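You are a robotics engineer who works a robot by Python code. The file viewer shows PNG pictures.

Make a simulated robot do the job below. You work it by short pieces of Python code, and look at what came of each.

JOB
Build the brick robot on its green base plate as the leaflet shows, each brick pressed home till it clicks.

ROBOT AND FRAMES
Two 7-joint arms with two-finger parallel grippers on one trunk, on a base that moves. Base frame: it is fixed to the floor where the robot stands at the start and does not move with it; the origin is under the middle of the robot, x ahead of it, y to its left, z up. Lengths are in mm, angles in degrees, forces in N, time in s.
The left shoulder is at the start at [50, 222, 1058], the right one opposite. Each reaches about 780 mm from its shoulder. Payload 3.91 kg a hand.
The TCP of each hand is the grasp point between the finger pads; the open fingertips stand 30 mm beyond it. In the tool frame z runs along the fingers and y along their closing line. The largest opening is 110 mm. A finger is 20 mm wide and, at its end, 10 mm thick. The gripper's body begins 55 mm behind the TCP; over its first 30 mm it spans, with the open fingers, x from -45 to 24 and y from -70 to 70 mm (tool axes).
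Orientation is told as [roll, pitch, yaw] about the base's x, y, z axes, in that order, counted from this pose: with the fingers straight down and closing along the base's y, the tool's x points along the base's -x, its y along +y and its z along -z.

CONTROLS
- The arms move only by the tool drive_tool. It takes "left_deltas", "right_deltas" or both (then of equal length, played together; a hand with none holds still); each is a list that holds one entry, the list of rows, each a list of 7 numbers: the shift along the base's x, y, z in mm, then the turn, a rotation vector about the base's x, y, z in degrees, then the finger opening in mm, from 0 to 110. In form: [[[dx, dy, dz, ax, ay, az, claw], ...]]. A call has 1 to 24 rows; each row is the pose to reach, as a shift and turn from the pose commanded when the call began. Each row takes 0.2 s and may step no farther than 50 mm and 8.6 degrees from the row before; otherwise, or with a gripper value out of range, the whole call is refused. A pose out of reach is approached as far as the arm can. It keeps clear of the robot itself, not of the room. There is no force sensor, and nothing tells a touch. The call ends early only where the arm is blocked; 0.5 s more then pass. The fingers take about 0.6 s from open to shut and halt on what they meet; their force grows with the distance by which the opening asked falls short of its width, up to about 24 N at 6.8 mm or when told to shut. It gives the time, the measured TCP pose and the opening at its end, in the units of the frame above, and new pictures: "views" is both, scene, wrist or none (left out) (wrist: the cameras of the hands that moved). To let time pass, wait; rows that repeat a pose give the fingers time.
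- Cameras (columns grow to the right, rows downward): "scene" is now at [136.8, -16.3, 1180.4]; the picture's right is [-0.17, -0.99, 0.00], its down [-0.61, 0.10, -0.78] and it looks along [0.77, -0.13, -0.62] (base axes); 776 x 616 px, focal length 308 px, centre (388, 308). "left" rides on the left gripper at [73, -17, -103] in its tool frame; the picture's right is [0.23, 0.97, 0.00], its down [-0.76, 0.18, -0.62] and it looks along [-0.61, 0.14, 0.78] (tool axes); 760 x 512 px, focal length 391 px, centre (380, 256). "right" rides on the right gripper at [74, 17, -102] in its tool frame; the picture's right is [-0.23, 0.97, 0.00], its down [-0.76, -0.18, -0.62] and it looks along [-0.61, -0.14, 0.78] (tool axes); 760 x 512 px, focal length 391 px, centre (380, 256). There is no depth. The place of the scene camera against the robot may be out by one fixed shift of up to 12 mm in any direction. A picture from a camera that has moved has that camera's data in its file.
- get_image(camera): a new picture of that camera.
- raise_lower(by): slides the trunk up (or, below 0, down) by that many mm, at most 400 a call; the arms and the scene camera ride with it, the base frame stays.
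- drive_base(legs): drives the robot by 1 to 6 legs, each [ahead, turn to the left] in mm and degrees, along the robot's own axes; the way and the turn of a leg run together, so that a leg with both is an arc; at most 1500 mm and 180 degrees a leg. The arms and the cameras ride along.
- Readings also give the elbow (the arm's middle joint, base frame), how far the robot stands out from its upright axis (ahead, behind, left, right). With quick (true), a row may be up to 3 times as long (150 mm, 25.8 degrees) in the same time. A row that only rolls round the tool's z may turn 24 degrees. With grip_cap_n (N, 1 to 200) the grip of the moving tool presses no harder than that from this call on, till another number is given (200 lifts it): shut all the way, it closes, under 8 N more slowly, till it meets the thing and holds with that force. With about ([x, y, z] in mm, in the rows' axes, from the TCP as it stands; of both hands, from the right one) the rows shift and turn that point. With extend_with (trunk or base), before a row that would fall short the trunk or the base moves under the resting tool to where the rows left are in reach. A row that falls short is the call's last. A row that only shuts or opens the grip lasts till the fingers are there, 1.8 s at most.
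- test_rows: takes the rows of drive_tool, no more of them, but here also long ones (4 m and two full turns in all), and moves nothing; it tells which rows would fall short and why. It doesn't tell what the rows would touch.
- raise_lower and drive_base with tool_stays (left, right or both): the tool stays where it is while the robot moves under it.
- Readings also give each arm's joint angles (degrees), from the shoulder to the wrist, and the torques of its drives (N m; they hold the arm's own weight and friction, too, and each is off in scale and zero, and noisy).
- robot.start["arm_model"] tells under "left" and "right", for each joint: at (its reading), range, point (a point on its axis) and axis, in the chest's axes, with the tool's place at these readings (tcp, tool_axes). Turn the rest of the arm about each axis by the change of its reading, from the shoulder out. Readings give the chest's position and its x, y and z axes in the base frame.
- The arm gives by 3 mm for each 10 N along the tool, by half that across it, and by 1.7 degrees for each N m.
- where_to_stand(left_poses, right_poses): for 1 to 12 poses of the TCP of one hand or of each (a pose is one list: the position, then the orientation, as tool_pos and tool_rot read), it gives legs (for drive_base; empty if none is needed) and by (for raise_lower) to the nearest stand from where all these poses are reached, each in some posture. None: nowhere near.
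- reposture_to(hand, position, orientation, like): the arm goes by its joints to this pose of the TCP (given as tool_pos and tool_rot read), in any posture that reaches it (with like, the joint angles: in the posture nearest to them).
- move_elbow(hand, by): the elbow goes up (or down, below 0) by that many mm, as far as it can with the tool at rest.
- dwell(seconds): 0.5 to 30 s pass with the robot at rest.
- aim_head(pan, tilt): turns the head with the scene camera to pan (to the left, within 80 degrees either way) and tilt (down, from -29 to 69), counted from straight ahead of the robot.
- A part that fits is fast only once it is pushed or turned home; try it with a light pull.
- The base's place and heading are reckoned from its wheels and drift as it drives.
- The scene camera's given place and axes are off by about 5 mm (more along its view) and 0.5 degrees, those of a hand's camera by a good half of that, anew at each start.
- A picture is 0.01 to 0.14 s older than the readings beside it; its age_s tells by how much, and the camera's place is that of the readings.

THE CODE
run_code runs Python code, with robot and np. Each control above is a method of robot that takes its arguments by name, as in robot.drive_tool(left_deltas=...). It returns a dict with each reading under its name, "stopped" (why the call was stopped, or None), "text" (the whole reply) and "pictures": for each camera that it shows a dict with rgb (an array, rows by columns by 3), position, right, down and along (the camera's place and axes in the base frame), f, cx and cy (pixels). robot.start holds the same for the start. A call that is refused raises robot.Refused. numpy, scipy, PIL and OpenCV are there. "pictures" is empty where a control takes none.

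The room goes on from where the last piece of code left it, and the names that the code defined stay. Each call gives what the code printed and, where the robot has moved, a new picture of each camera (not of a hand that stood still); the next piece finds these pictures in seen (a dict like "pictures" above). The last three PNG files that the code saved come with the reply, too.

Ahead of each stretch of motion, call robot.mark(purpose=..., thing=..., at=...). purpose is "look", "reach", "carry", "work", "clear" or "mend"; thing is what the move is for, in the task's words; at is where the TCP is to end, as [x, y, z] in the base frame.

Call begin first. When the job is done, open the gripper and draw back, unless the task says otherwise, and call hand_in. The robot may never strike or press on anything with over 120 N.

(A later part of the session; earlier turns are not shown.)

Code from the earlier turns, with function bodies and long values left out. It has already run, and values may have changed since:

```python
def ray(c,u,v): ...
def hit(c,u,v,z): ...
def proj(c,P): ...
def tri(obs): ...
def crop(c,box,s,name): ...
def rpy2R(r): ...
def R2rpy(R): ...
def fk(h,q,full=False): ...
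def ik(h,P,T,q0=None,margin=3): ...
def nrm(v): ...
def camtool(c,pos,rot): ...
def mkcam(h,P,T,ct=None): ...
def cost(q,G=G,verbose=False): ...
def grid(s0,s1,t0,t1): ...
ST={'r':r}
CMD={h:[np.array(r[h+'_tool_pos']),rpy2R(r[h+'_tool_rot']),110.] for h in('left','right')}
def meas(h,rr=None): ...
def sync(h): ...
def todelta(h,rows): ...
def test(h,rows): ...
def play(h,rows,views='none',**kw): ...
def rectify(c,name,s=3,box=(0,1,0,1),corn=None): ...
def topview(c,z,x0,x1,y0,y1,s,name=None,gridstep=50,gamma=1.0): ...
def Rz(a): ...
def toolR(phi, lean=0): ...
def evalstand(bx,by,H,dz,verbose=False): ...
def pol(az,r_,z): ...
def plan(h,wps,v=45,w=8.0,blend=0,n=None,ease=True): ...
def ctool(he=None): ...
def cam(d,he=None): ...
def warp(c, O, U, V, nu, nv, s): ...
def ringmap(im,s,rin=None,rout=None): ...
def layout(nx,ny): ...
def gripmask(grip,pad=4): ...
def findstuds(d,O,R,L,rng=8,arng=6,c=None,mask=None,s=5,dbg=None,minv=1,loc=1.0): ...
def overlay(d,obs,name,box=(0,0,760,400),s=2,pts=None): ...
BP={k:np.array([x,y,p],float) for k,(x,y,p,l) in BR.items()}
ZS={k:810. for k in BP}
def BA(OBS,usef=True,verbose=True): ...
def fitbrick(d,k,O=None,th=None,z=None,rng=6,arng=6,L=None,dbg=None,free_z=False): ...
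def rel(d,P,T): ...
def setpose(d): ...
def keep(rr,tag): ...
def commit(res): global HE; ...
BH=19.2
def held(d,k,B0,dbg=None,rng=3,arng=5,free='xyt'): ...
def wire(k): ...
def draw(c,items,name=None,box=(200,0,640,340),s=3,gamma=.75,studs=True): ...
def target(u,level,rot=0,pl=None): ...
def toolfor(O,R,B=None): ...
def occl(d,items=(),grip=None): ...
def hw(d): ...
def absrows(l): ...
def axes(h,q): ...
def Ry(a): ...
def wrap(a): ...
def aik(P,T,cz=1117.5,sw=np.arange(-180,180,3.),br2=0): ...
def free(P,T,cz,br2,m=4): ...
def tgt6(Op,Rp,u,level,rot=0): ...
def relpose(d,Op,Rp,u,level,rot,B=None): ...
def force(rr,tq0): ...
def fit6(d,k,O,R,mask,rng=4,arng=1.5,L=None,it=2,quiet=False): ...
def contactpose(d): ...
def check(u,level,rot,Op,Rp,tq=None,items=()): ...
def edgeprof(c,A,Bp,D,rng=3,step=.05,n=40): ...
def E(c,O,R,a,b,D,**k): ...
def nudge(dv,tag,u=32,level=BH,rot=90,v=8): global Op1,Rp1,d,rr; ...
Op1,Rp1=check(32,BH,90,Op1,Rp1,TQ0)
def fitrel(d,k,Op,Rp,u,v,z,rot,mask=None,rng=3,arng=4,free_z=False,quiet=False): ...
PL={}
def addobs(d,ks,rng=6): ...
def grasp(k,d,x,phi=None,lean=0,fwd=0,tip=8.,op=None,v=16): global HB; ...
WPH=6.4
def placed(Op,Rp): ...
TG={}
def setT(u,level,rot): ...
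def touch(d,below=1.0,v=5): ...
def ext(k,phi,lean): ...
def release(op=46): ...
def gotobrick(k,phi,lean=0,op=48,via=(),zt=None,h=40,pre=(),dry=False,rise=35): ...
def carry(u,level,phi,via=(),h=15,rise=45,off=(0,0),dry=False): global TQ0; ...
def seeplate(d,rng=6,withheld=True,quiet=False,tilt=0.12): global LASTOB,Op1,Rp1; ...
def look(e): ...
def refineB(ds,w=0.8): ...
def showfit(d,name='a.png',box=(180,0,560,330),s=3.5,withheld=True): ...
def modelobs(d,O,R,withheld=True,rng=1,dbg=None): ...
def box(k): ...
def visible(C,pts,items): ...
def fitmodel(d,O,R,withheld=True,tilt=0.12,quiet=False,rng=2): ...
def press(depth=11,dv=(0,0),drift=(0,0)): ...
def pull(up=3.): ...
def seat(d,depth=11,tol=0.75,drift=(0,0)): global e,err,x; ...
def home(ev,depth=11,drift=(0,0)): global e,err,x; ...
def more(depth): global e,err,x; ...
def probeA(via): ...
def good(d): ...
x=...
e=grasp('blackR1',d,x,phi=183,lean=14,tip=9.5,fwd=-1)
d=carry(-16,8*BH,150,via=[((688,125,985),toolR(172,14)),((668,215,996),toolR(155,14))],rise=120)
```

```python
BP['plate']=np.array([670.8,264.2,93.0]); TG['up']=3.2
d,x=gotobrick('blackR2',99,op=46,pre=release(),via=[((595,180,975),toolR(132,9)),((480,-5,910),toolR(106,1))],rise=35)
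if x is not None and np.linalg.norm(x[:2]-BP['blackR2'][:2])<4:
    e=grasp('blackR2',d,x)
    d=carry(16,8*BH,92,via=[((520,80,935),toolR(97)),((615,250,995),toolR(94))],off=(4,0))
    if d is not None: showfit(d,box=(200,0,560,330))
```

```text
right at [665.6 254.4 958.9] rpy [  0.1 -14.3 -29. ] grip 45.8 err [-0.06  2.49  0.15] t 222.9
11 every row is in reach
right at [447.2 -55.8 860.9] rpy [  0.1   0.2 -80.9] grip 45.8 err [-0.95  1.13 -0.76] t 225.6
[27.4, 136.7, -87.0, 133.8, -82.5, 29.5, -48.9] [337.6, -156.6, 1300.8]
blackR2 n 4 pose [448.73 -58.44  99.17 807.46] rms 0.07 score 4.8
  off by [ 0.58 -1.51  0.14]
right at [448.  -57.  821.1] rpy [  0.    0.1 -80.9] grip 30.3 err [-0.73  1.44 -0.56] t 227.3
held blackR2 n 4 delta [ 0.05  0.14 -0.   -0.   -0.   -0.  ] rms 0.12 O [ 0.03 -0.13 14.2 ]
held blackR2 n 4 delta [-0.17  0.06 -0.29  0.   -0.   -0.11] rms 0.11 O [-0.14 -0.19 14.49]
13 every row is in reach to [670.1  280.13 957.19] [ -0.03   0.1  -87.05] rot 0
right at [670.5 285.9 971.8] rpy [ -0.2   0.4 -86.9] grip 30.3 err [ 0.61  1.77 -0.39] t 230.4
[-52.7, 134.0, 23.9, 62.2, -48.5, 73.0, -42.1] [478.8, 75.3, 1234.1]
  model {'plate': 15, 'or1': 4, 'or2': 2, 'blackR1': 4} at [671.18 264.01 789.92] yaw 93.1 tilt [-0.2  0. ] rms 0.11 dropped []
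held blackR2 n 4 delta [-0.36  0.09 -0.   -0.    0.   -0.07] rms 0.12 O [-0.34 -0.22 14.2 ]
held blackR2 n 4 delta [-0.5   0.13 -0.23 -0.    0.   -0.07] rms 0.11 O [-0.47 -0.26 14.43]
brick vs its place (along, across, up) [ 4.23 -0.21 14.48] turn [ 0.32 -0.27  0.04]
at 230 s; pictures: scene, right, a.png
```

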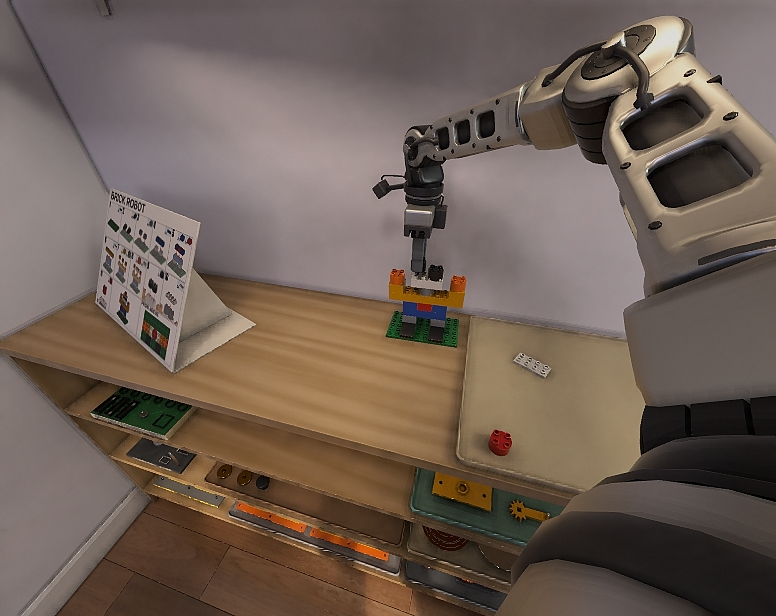

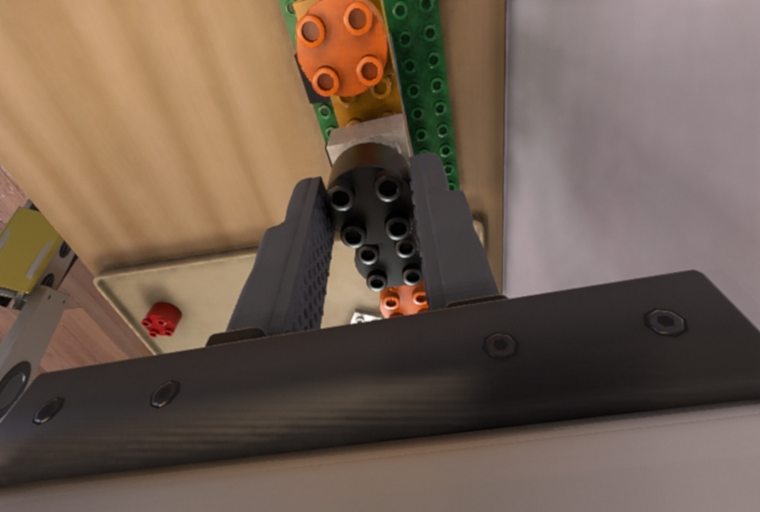

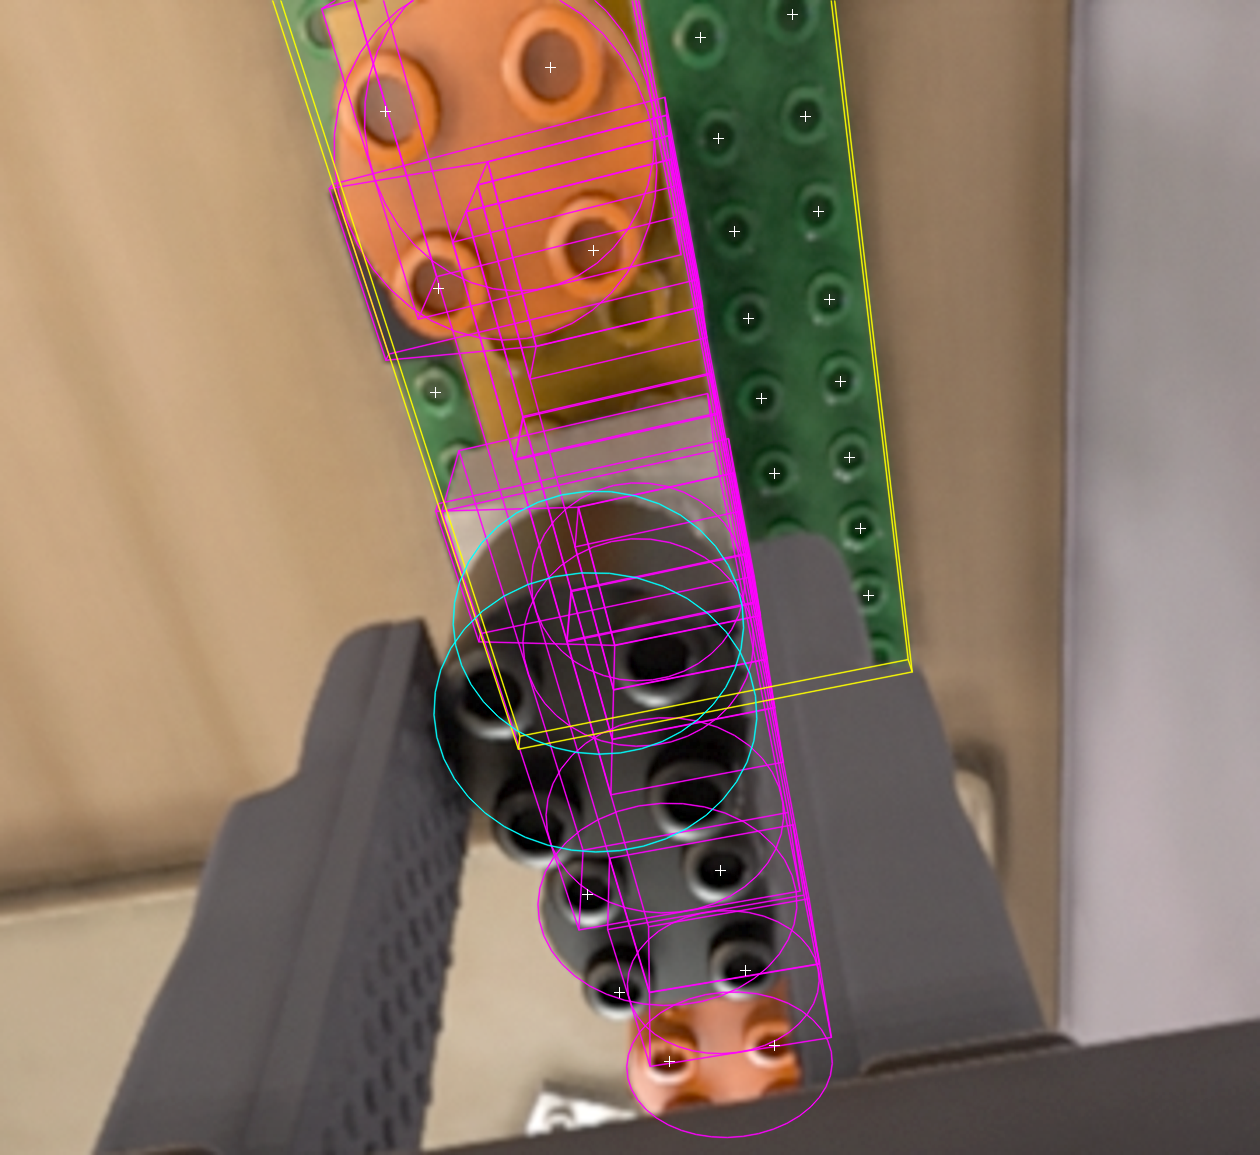

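```python
refineB([e,d],w=0.2); ok=seat(d,depth=9)
```

```text
in hand [-0.17 -0.18 14.25] dz -0.05 turn [-0.   -0.   -0.11]
right at [668.9 281.9 962.5] rpy [  0.1  -0.1 -86.8] grip 30.3 err [-1.02  1.75  1.53] t 231.4
  model {'plate': 13, 'or1': 4, 'blackR1': 4} at [670.32 265.22 790.47] yaw 93.12 tilt [-0.2 -0. ] rms 0.13 dropped []
brick vs its place (along, across, up) [ 0.09 -0.35  3.76] turn [0.05 0.22 0.01]
  rel blackR2 n 4 u,v,turn,z [ 15.89  -0.35   0.03 157.36] rms 0.12
  rel blackR2 n 4 u,v,turn,z [ 15.95  -0.37   0.03 157.45] rms 0.11
  force [ 1.28  0.78 -1.8 ]
right at [668.6 282.  957.1] rpy [  0.4   0.1 -86.8] grip 30.3 err [-0.9   1.86  8.33] t 232.3
  model {'plate': 13, 'or1': 4, 'blackR1': 4} at [669.04 265.39 790.1 ] yaw 93.05 tilt [-0.13  0.08] rms 0.12 dropped []
brick vs its place (along, across, up) [-0.12  0.12 -0.55] turn [-0.26  0.01  0.02]
  rel blackR2 n 4 u,v,turn,z [ 15.65   0.12  -0.02 153.05] rms 0.1
  rel blackR2 n 4 u,v,turn,z [ 15.66   0.11  -0.02 153.07] rms 0.1
  force [  1.18   3.89 -14.92]
right at [669.  282.1 960.2] rpy [  0.2   0.  -86.9] grip 30.3 err [-0.5   1.96 -0.57] t 233.1
  model {'plate': 13, 'or1': 4, 'blackR1': 4} at [669.06 265.77 792.84] yaw 93.01 tilt [-0.07  0.02] rms 0.11 dropped []
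brick vs its place (along, across, up) [-0.11  0.09 -0.57] turn [-0.11  0.09  0.02]
  rel blackR2 n 4 u,v,turn,z [ 15.66   0.09  -0.05 153.03] rms 0.13
  rel blackR2 n 4 u,v,turn,z [ 15.87   0.03  -0.04 153.38] rms 0.12
  force [0.22 0.61 0.92]
FAST
at 233 s; pictures: scene, right
```

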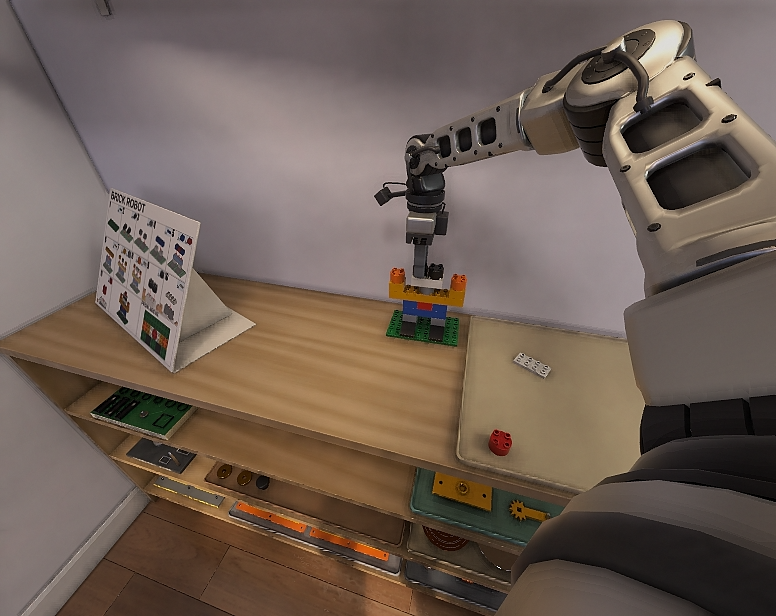

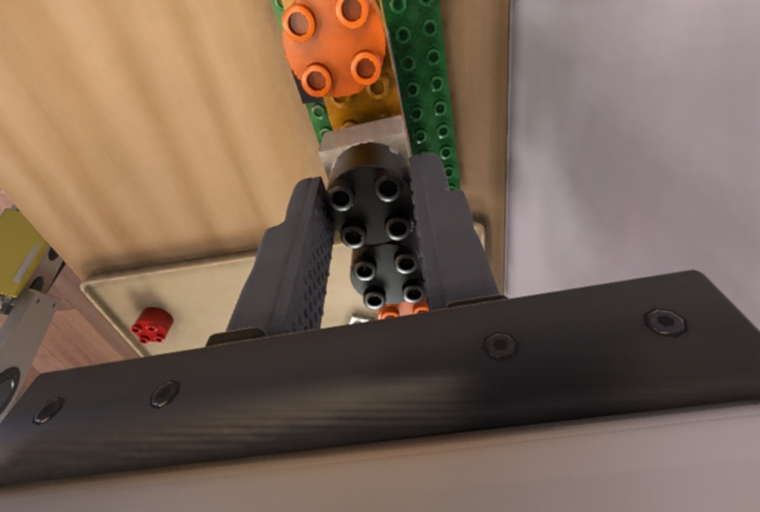

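```python
BP['plate']=np.array([670.3,264.0,93.0]); TG['up']=3.2
d,x=gotobrick('wplate',62.2,op=46,pre=release(),via=[((635,170,985),toolR(80)),((610,60,925),toolR(66))],rise=35,h=36)
xz,_=fitbrick(d,'wplate',free_z=True); c=cam(d); O=np.r_[xz[:2],xz[3]]; R=Rz(xz[2]); print('camera',R.T@(c['position']-O))
print('near end, up:',E(c,O,R,[31.8,-12,-8],[31.8,12,-8],[0,0,1],rng=7))
draw(c,[('wplate',O,R,(0,255,255))],'a.png',(260,40,480,240),5);
```

```text
right at [668.5 282.4 958.9] rpy [  0.2   0.1 -86.9] grip 46.4 err [-1.    2.26  1.33] t 233.8
9 every row is in reach
right at [606.6  35.1 858.1] rpy [  -0.1    0.2 -117.7] grip 46.4 err [-0.46  1.51  0.04] t 236.1
[11.9, 113.4, -50.8, 100.8, -69.1, 50.9, -15.7] [432.7, -121.9, 1225.1]
wplate n 8 pose [607.54  33.6   62.15 795.06] rms 0.12 score 5.7
  off by [ 0.48  0.01 -0.03]
wplate n 8 pose [607.38  33.43  62.16 794.49] rms 0.04 score 5.7
camera [ 67.93 -18.17 161.55]
near end, up: [(3.55, 48)]
at 236 s; pictures: scene, right, a.png
```

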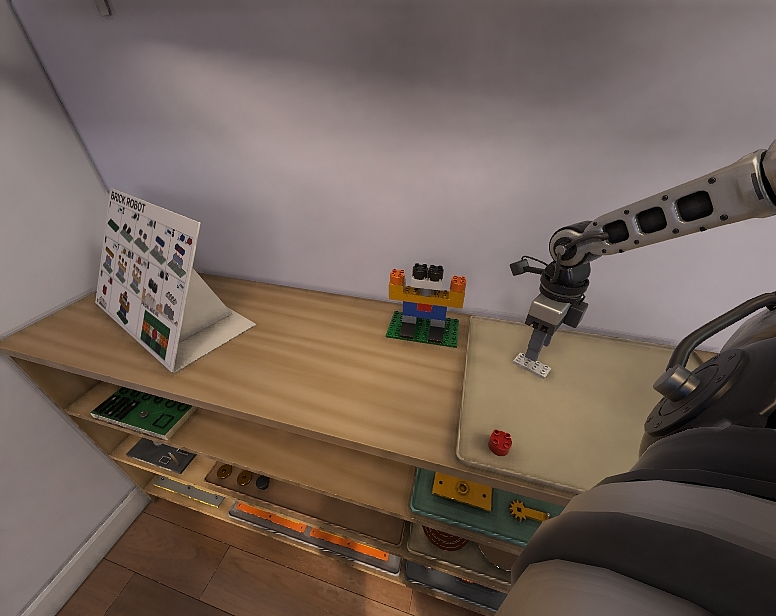

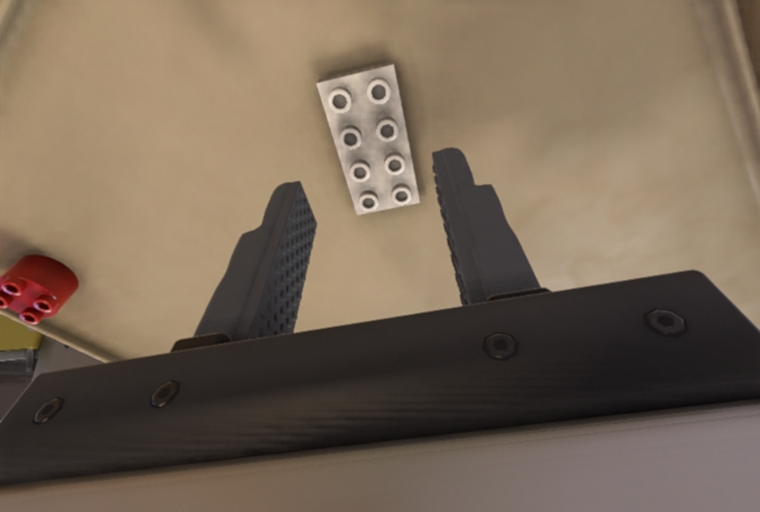

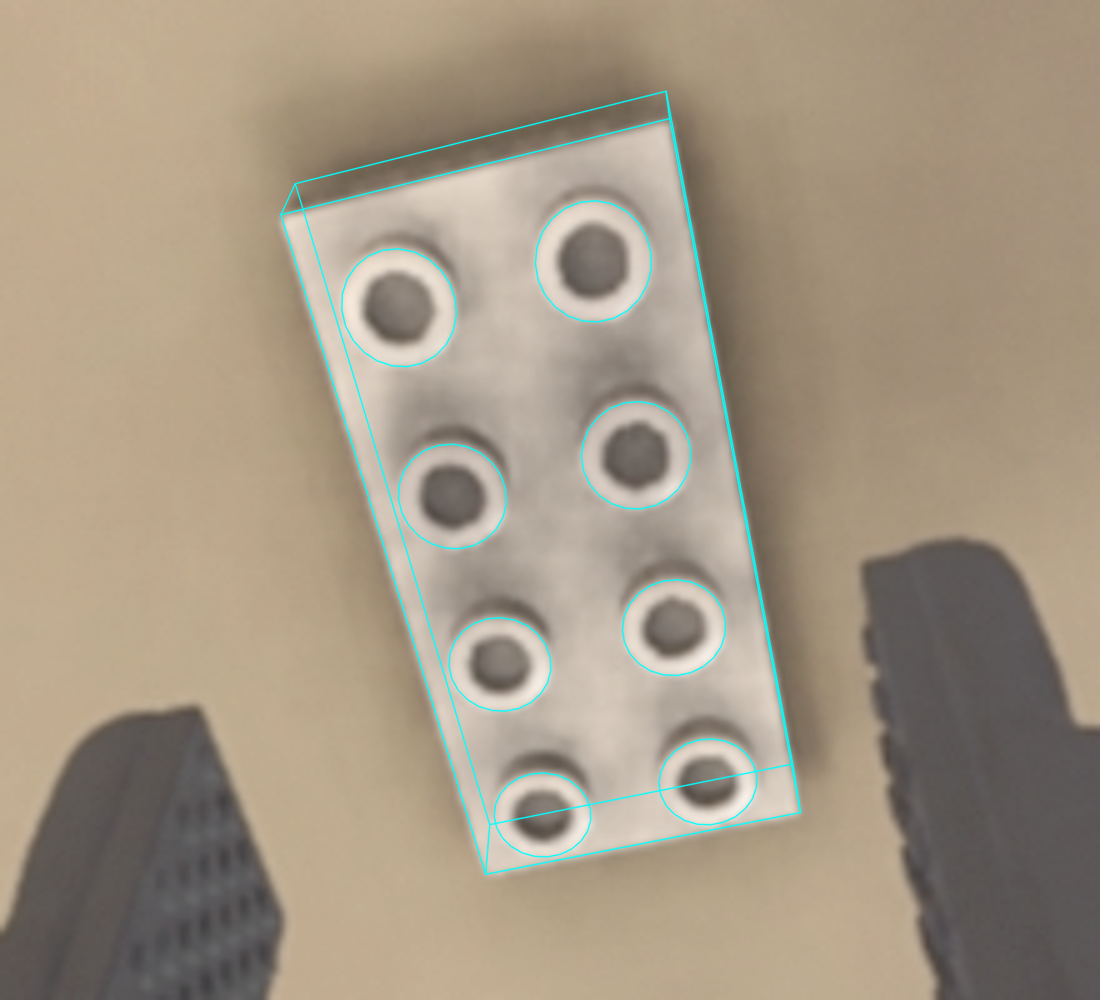

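```python
ZS['wplate']=794.55; x=xz
_wire=wire
def wire(k):
    if k!='wplate': return _wire(k)
    return [np.where(np.abs(e_[:,2:]+14.2)<1e-6,np.c_[e_[:,:2],np.full(len(e_),-11.0)],e_) for e_ in _wire(k)]
e=grasp('wplate',d,x,tip=1.3,v=13)
print(ST['r']['right_grip_width'])
d=carry(0,8*BH+WPH,92,via=[((612,120,955),toolR(76)),((640,240,1008),toolR(89))],rise=60)
if d is not None: showfit(d,box=(200,0,560,330))
```

```text
right at [606.3  34.8 814.2] rpy [   0.1    0.2 -117.6] grip 30.9 err [-1.08  1.37 -0.65] t 238.2
held wplate n 8 delta [ 0.02  0.    0.    0.    0.   -0.1 ] rms 0.12 O [-0.02 -0.03 20.3 ]
held wplate n 8 delta [ 0.17 -0.04  0.3   0.   -0.    0.01] rms 0.08 O [ 0.15  0.01 20.  ]
30.9
9 every row is in reach to [670.31 263.98 969.69] [  0.07   0.13 -86.78] rot 0
right at [669.5 265.2 985.1] rpy [  0.2   0.5 -86.8] grip 30.9 err [-0.81  1.22  0.41] t 240.6
[-48.7, 130.0, 24.3, 65.5, -52.6, 74.6, -41.6] [482.5, 52.9, 1236.4]
  model {'plate': 13, 'yel10': 2, 'or1': 1, 'or2': 2} at [669.83 263.35 790.07] yaw 93.06 tilt [-0.11  0.09] rms 0.12 dropped []
held wplate n 8 delta [-0.11  0.07  0.   -0.    0.    0.04] rms 0.14 O [-0.13 -0.1  20.3 ]
held wplate n 8 delta [ 0.11  0.01  0.4  -0.    0.    0.02] rms 0.07 O [ 0.09 -0.04 19.9 ]
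brick vs its place (along, across, up) [ 0.42 -0.83 14.33] turn [ 0.05 -0.37 -0.01]
at 241 s; pictures: scene, right, a.png
```

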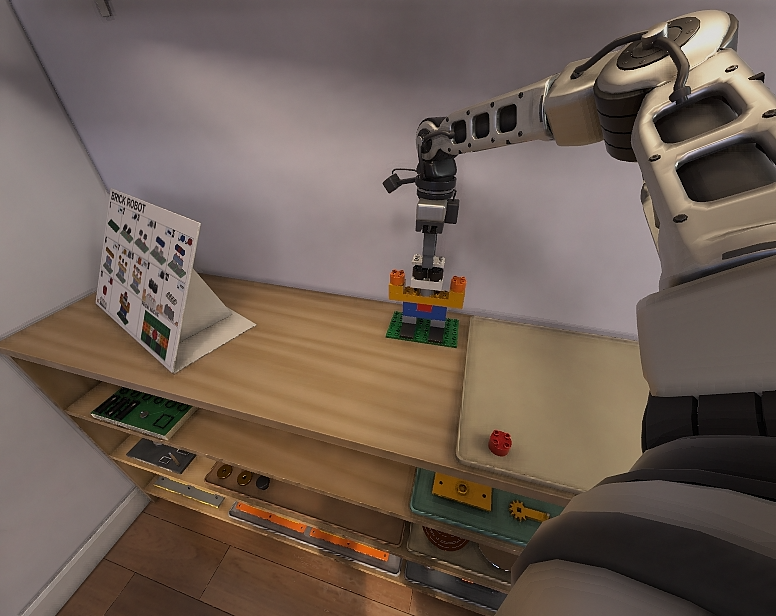

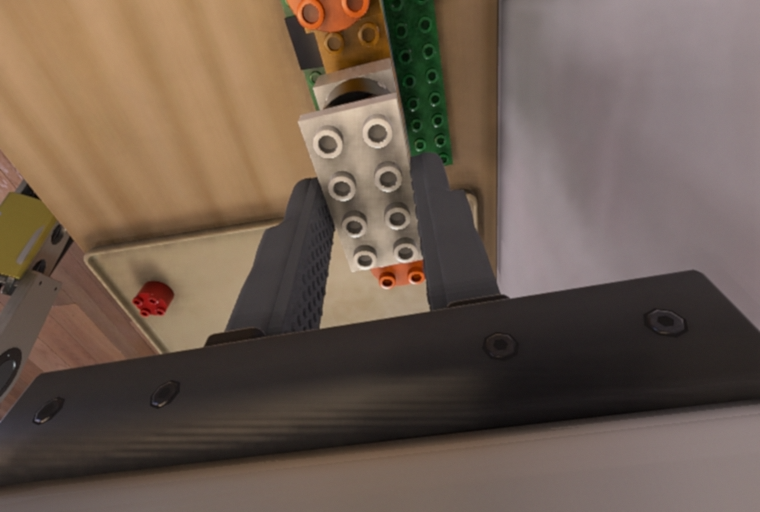

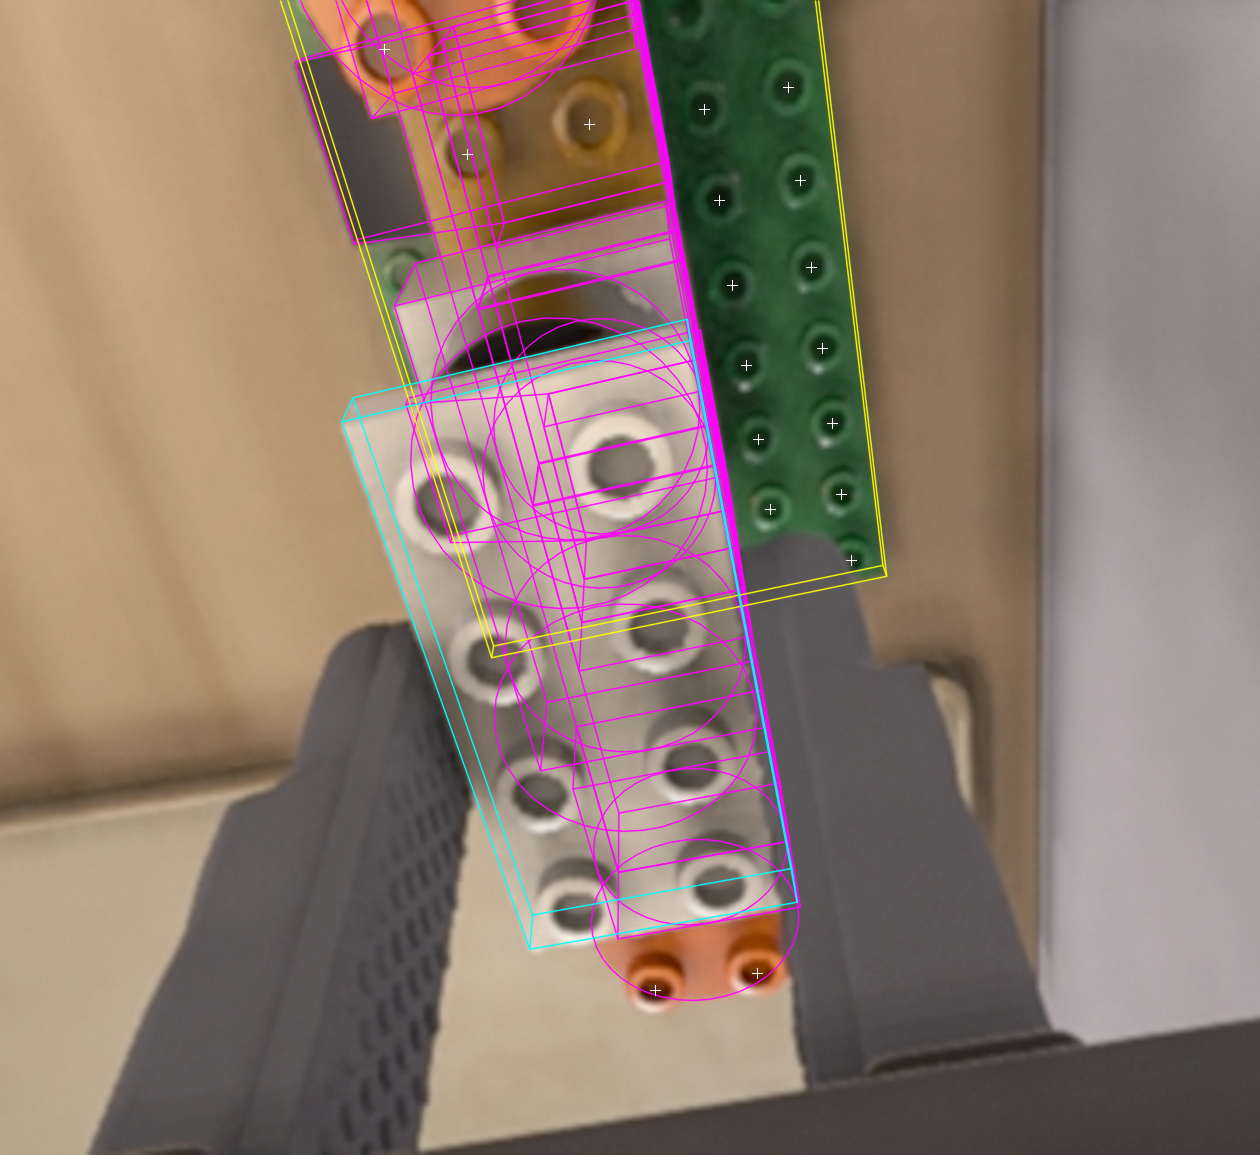

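```python
refineB([e,d],w=1); ok=seat(d,depth=13.5)
```

```text
in hand [ 0.11 -0.01 19.95] dz 0.35 turn [-0.    0.    0.03]
right at [668.9 265.4 974.2] rpy [  0.2   0.1 -86.8] grip 30.9 err [-0.59  1.92  0.99] t 241.6
  model {'plate': 13, 'yel10': 2, 'or1': 1, 'or2': 2} at [669.34 265.19 790.24] yaw 93.02 tilt [-0.03 -0.  ] rms 0.12 dropped []
brick vs its place (along, across, up) [ 0.2  -0.08  3.84] turn [-0.1   0.07  0.01]
  rel wplate n 8 u,v,turn,z [  0.15  -0.04  -0.03 163.84] rms 0.07
  rel wplate n 8 u,v,turn,z [  0.19  -0.05  -0.03 163.91] rms 0.06
  force [ 1.08  2.39 -2.76]
right at [669.7 265.8 969.2] rpy [  0.8   0.2 -86.7] grip 30.9 err [ 0.26  2.54 12.69] t 242.4
  model {'plate': 13, 'yel10': 2, 'or1': 1, 'or2': 4} at [669.05 265.42 790.17] yaw 93.05 tilt [0.01 0.05] rms 0.13 dropped []
brick vs its place (along, across, up) [ 0.25  0.04 -0.33] turn [-0.61 -0.1   0.02]
  rel wplate n 8 u,v,turn,z [  0.15   0.04   0.06 159.67] rms 0.11
  rel wplate n 8 u,v,turn,z [  0.25   0.01   0.05 159.85] rms 0.1
  force [  1.8    6.96 -27.03]
right at [668.8 264.  972.5] rpy [  0.2   0.  -86.7] grip 30.9 err [-0.64  0.74 -0.51] t 243.3
  model {'plate': 12, 'yel10': 2, 'or1': 1, 'or2': 4} at [668.02 262.9  792.38] yaw 93.05 tilt [0.33 0.14] rms 0.15 dropped []
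brick vs its place (along, across, up) [ 0.34 -0.09 -0.25] turn [-0.46 -0.01  0.01]
  rel wplate n 8 u,v,turn,z [  0.24  -0.07   0.03 159.75] rms 0.14
  rel wplate n 8 u,v,turn,z [  0.38  -0.11   0.01 160.03] rms 0.1
  force [ 1.18  2.64 -0.65]
FAST
at 243 s; pictures: scene, right
```

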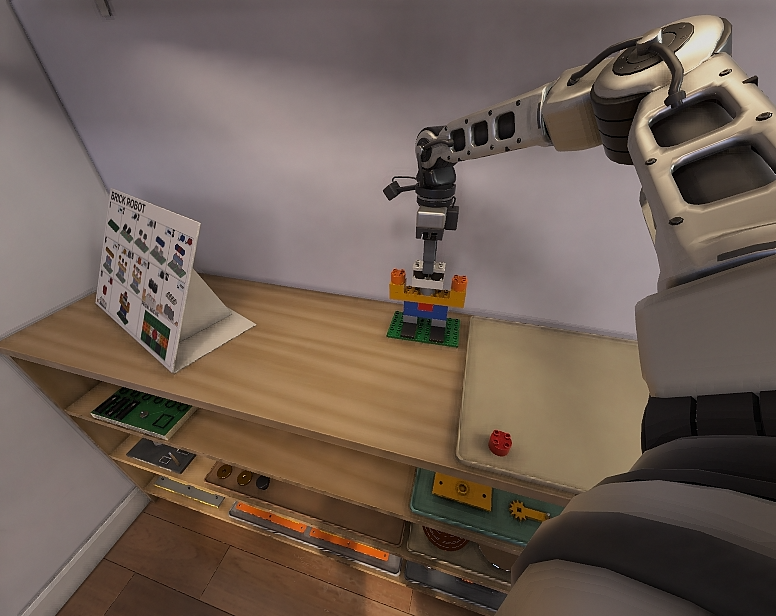

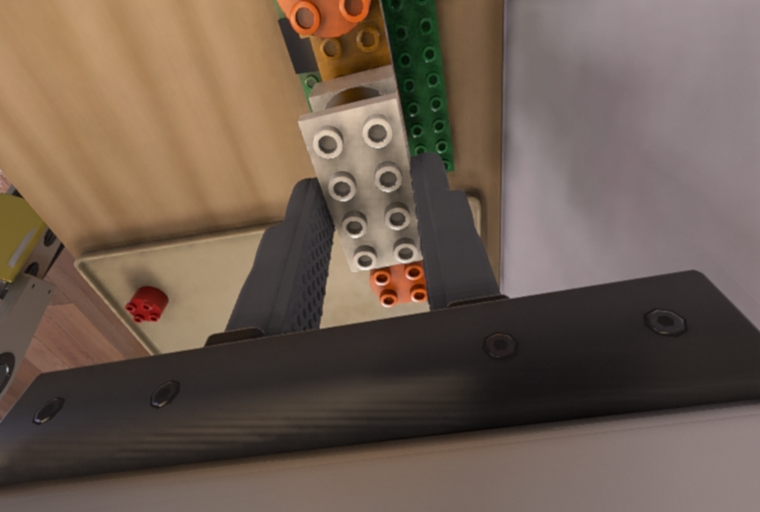

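```python
BP['plate']=np.array([669.3,263.0,93.05]); TG['up']=3.1
viaR=[((600,225,995),toolR(90)),((470,135,910),toolR(87))]
gotobrick('redR',86,op=46,pre=release(),via=viaR,rise=33,h=34,dry=True)
for z in(872,856,822):
    q,_=aik(np.array([412.3,96.5,z]),toolR(86),1118.5,np.array([15.,30,60]),1); print(np.round(q).astype(int).tolist())
```

```text
10 every row is in reach
[[-19, 146, -35, 144, -90, 14, 15], [-8, 135, -37, 144, -93, 29, 14], [29, 114, -57, 144, -98, 58, 10]]
[[-23, 143, -34, 143, -104, 15, 28], [-12, 132, -36, 143, -100, 29, 20], [28, 112, -60, 143, -102, 57, 11]]
[[-32, 138, -30, 140, -126, 17, 49], [-21, 126, -32, 140, -114, 29, 31], [27, 106, -65, 140, -111, 56, 15]]
at 243 s; pictures: scene
```

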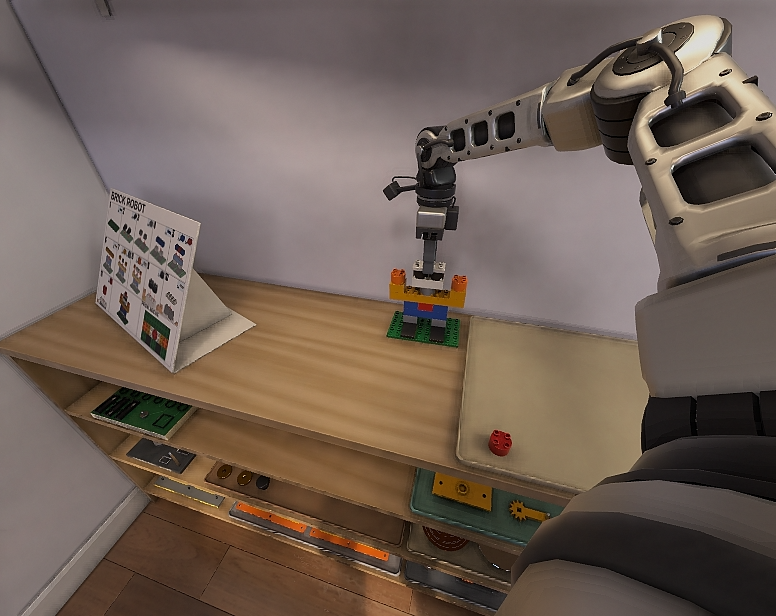

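```python
d,x=gotobrick('redR',86,op=46,pre=release(),via=viaR,rise=33,h=32)
if x is not None and not ST['r']['stopped'] and np.linalg.norm(x[:2]-BP['redR'][:2])<4:
    e=grasp('redR',d,x)
    d=carry(0,9*BH+WPH,92,via=[((480,140,915),toolR(87)),((610,235,1018),toolR(91))],rise=32)
    if d is not None: showfit(d,box=(200,0,560,330))
```

```text
right at [669.9 265.1 970.8] rpy [  0.2   0.  -86.7] grip 46.1 err [0.46 1.84 0.89] t 243.9
10 every row is in reach
right at [413.2  98.  853.5] rpy [  0.2   0.3 -94. ] grip 46.1 err [ 0.9   1.5  -0.16] t 246.6
[7.6, 117.2, -45.6, 143.1, -102.8, 46.6, 15.5] [435.0, -110.1, 1241.1]
redR n 4 pose [412.02  95.59  85.94 807.46] rms 0.08 score 5.2
  off by [-0.28 -0.91 -0.06]
right at [412.4  97.3 821. ] rpy [ -0.3   0.  -93.9] grip 30.5 err [ 0.38  1.71 -0.66] t 248.4
held redR n 4 delta [ 0.35  0.3   0.    0.    0.   -0.11] rms 0.06 O [ 0.35 -0.22 14.2 ]
held redR n 4 delta [ 0.12 -0.04  0.17  0.    0.   -0.01] rms 0.05 O [ 0.47 -0.17 14.03]
10 every row is in reach to [669.62 262.67 982.79] [ -0.33   0.   -86.77] rot 0
right at [669.  263.7 996.3] rpy [ -0.1   0.  -86.6] grip 30.5 err [-0.62  1.03 -1.49] t 251.5
[-47.3, 130.2, 24.7, 64.8, -52.8, 77.2, -41.9] [482.1, 50.1, 1238.3]
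  model {'plate': 13, 'yel10': 2, 'or1': 1, 'or2': 2} at [668.12 263.01 790.38] yaw 93.19 tilt [-0.07 -0.09] rms 0.13 dropped [('wplate', 0.9), ('wplate', 0.8)]
held redR n 4 delta [-0.07  0.06  0.   -0.    0.    0.13] rms 0.11 O [ 0.28 -0.27 14.2 ]
held redR n 4 delta [ 0.22 -0.02  0.48 -0.   -0.    0.14] rms 0.06 O [ 0.57 -0.2  13.72]
brick vs its place (along, across, up) [ 0.23 -1.47 14.01] turn [-0.1   0.06 -0.06]
at 252 s; pictures: scene, right, a.png
```

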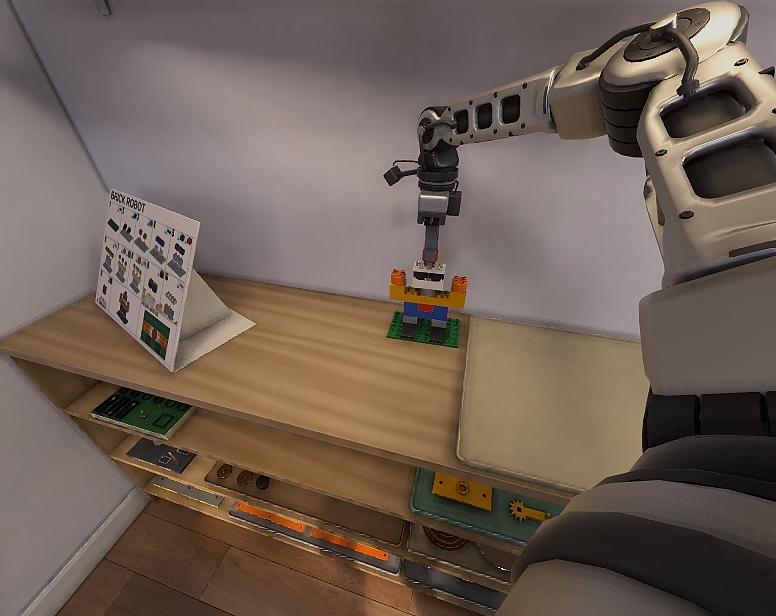

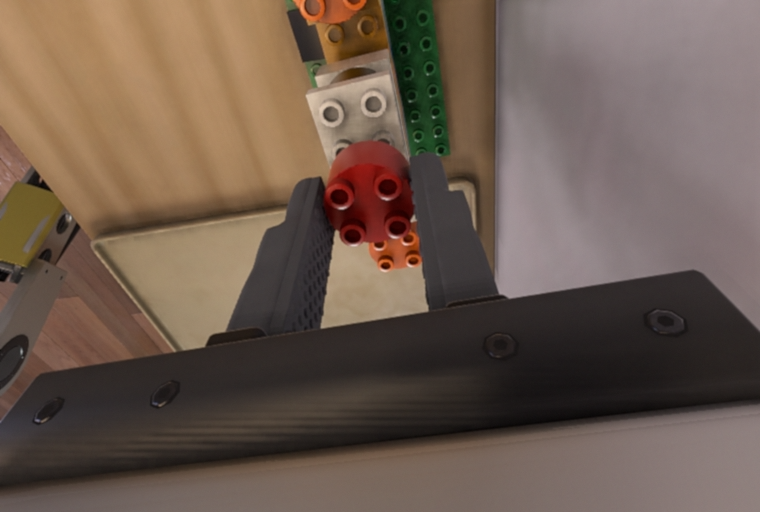

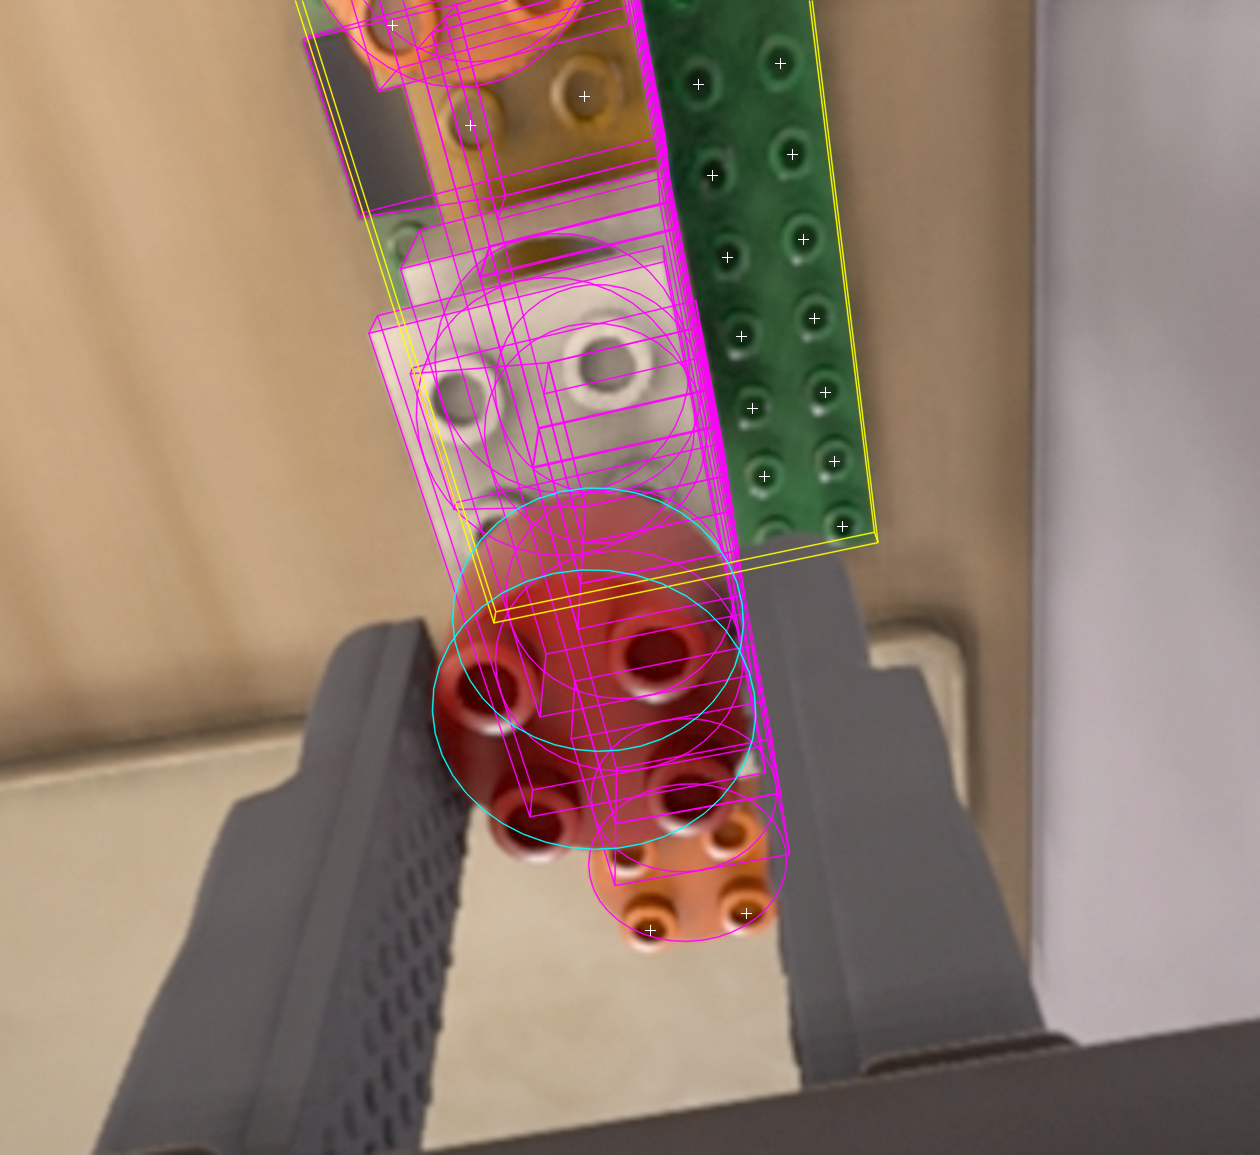

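```python
refineB([e,d],w=1)
xw=fitrel(d,'wplate',Op1,Rp1,0,0,160,0,mask=occl(d,[hw(d)]),rng=2,arng=1); fitrel(d,'wplate',Op1,Rp1,0,0,160,0,mask=occl(d,[hw(d)]),rng=2,arng=1,free_z=True)
c=cam(d); print(Rp1.T@(c['position']-Op1))
print('wplate end',E(c,Op1,Rp1,[32,-12,155.4],[32,12,155.4],[1,0,0],rng=2),'white end top',E(c,Op1,Rp1,[32,9,129.8],[32,15,129.8],[1,0,0],rng=2),'white end bottom',E(c,Op1,Rp1,[32,-12,110.6],[32,12,110.6],[1,0,0],rng=2))
```

```text
in hand [ 0.51 -0.19 13.88] dz 0.33 turn [-0.   -0.    0.05]
  rel wplate n 2 u,v,turn,z [  0.45  -0.15   0.   160.  ] rms 0.0
  rel wplate n 2 u,v,turn,z [  0.45  -0.15  -0.   160.  ] rms 0.0
[ 68.25 -20.55 305.05]
wplate end [(0.1, 135), (1.6, 137)] white end top [(-0.1, 157)] white end bottom [(-0.1, 104)]
at 252 s; pictures: none, as the robot has not moved
```

```python
TG['u']=0.3; PL['wplate']=np.array([0.35,-0.1,0,160.])
ok=seat(d,depth=10)
```

```text
right at [668.2 262.3 988. ] rpy [ -0.1   0.  -86.6] grip 30.5 err [ 0.03 -0.21  1.35] t 253.1
  model {'plate': 13, 'yel10': 2, 'or1': 1, 'or2': 4, 'wplate': 2} at [668.07 262.81 790.62] yaw 93.21 tilt [-0.06 -0.11] rms 0.11 dropped []
brick vs its place (along, across, up) [-0.37  0.06  4.01] turn [-0.07  0.06  0.  ]
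  rel redR n 4 u,v,turn,z [ -0.1    0.1   -0.03 183.21] rms 0.06
  rel redR n 4 u,v,turn,z [ -0.14   0.11  -0.03 183.15] rms 0.06
  force [-0.13  0.96  0.37]
right at [666.9 263.6 982. ] rpy [  0.2   0.  -86.7] grip 30.5 err [-1.33  0.62  8.55] t 254.1
  model {'plate': 13, 'yel10': 2, 'or1': 1, 'or2': 4, 'wplate': 2} at [666.98 263.24 790.11] yaw 93.08 tilt [0.03 0.03] rms 0.18 dropped []
brick vs its place (along, across, up) [-0.08  0.2  -0.46] turn [-0.41 -0.04  0.08]
  rel redR n 4 u,v,turn,z [  0.21   0.21  -0.04 178.74] rms 0.11
  rel redR n 4 u,v,turn,z [  0.29   0.19  -0.04 178.88] rms 0.1
  force [  0.78   5.54 -17.73]
right at [668.3 264.7 985.6] rpy [ -0.4   0.4 -86.6] grip 30.5 err [ 0.07  1.72 -0.85] t 254.9
  model {'plate': 13, 'yel10': 2, 'or1': 1, 'or2': 4, 'wplate': 2} at [667.41 264.66 793.35] yaw 93.07 tilt [ 0.18 -0.11] rms 0.12 dropped []
brick vs its place (along, across, up) [-0.19 -0.01 -0.43] turn [-0.08 -0.17  0.12]
  rel redR n 4 u,v,turn,z [  0.1    0.01   0.07 178.77] rms 0.06
  rel redR n 4 u,v,turn,z [  0.16  -0.     0.07 178.86] rms 0.06
  force [-0.59  0.61  2.05]
FAST
at 255 s; pictures: scene, right
```

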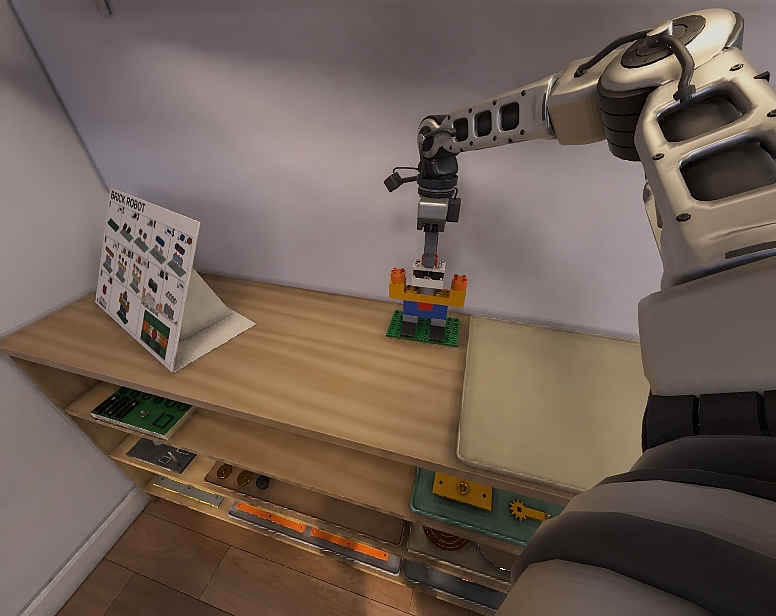

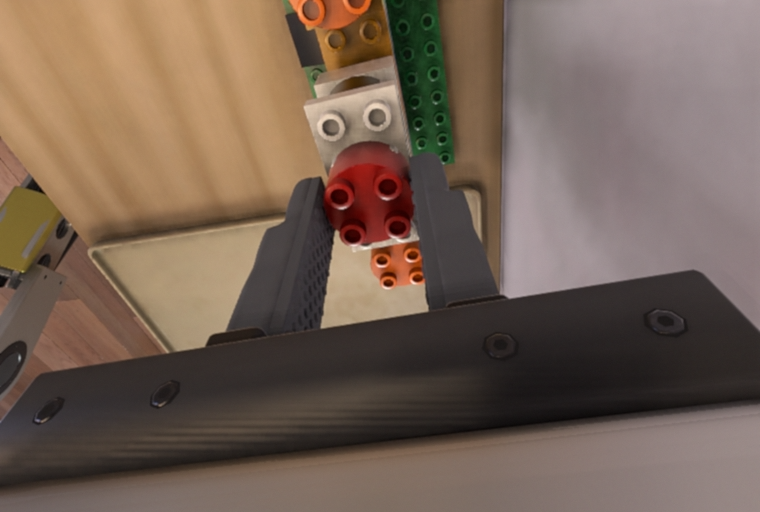

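```python
TG['up']=3.4; TG['u']=0.1; BP['plate']=np.array([668.0,263.0,93.1])
play('right',release(op=60))
P0,T0,_=CMD['right']; Pe=np.array([500,170,1040.])
robot.mark(purpose="clear", thing="finished brick robot", at=list(Pe))
print(test('right',plan('right',[(P0+[0,0,55],T0,60),(Pe,toolR(100),110)],blend=.8)))
rr=play('right',plan('right',[(P0+[0,0,55],T0,60)],v=30,ease=False),views='wrist'); d=keep(rr,'final')
seeplate(d,withheld=False); showfit(d,box=(220,0,520,280),s=4,withheld=False)
for k in('redR','or1','or2'): fitrel(d,k,Op1,Rp1,PL[k][0],0,PL[k][3],PL[k][2],mask=occl(d),rng=2,arng=2)
rr=play('right',plan('right',[(Pe,toolR(100),110)]),views='both')
crop(rr['pictures']['scene'],(370,235,490,360),8,'b.png')
```

```text
right at [668.4 264.9 983.3] rpy [ -0.4   0.4 -86.7] grip 60.1 err [0.17 1.92 0.25] t 255.5
every row is in reach
right at [ 668.6  264.6 1039.3] rpy [ -0.4   0.4 -86.7] grip 60.1 err [0.37 1.62 1.25] t 256.4
  model {'plate': 14, 'yel10': 2, 'or2': 4, 'wplate': 2, 'redR': 4} at [668.17 262.86 789.49] yaw 92.89 tilt [-0.24  0.12] rms 0.21 dropped []
  rel redR n 4 u,v,turn,z [  0.26   0.01   0.01 179.2 ] rms 0.05
few studs or1
  rel or2 n 4 u,v,turn,z [-64.33  -0.01 270.05 134.4 ] rms 0.07
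right at [ 500.9  172.  1040.9] rpy [  0.3   0.2 -80. ] grip 109.8 err [0.9 2.  0.9] t 258.1
at 258 s; pictures: scene, right, a.png, b.png
```

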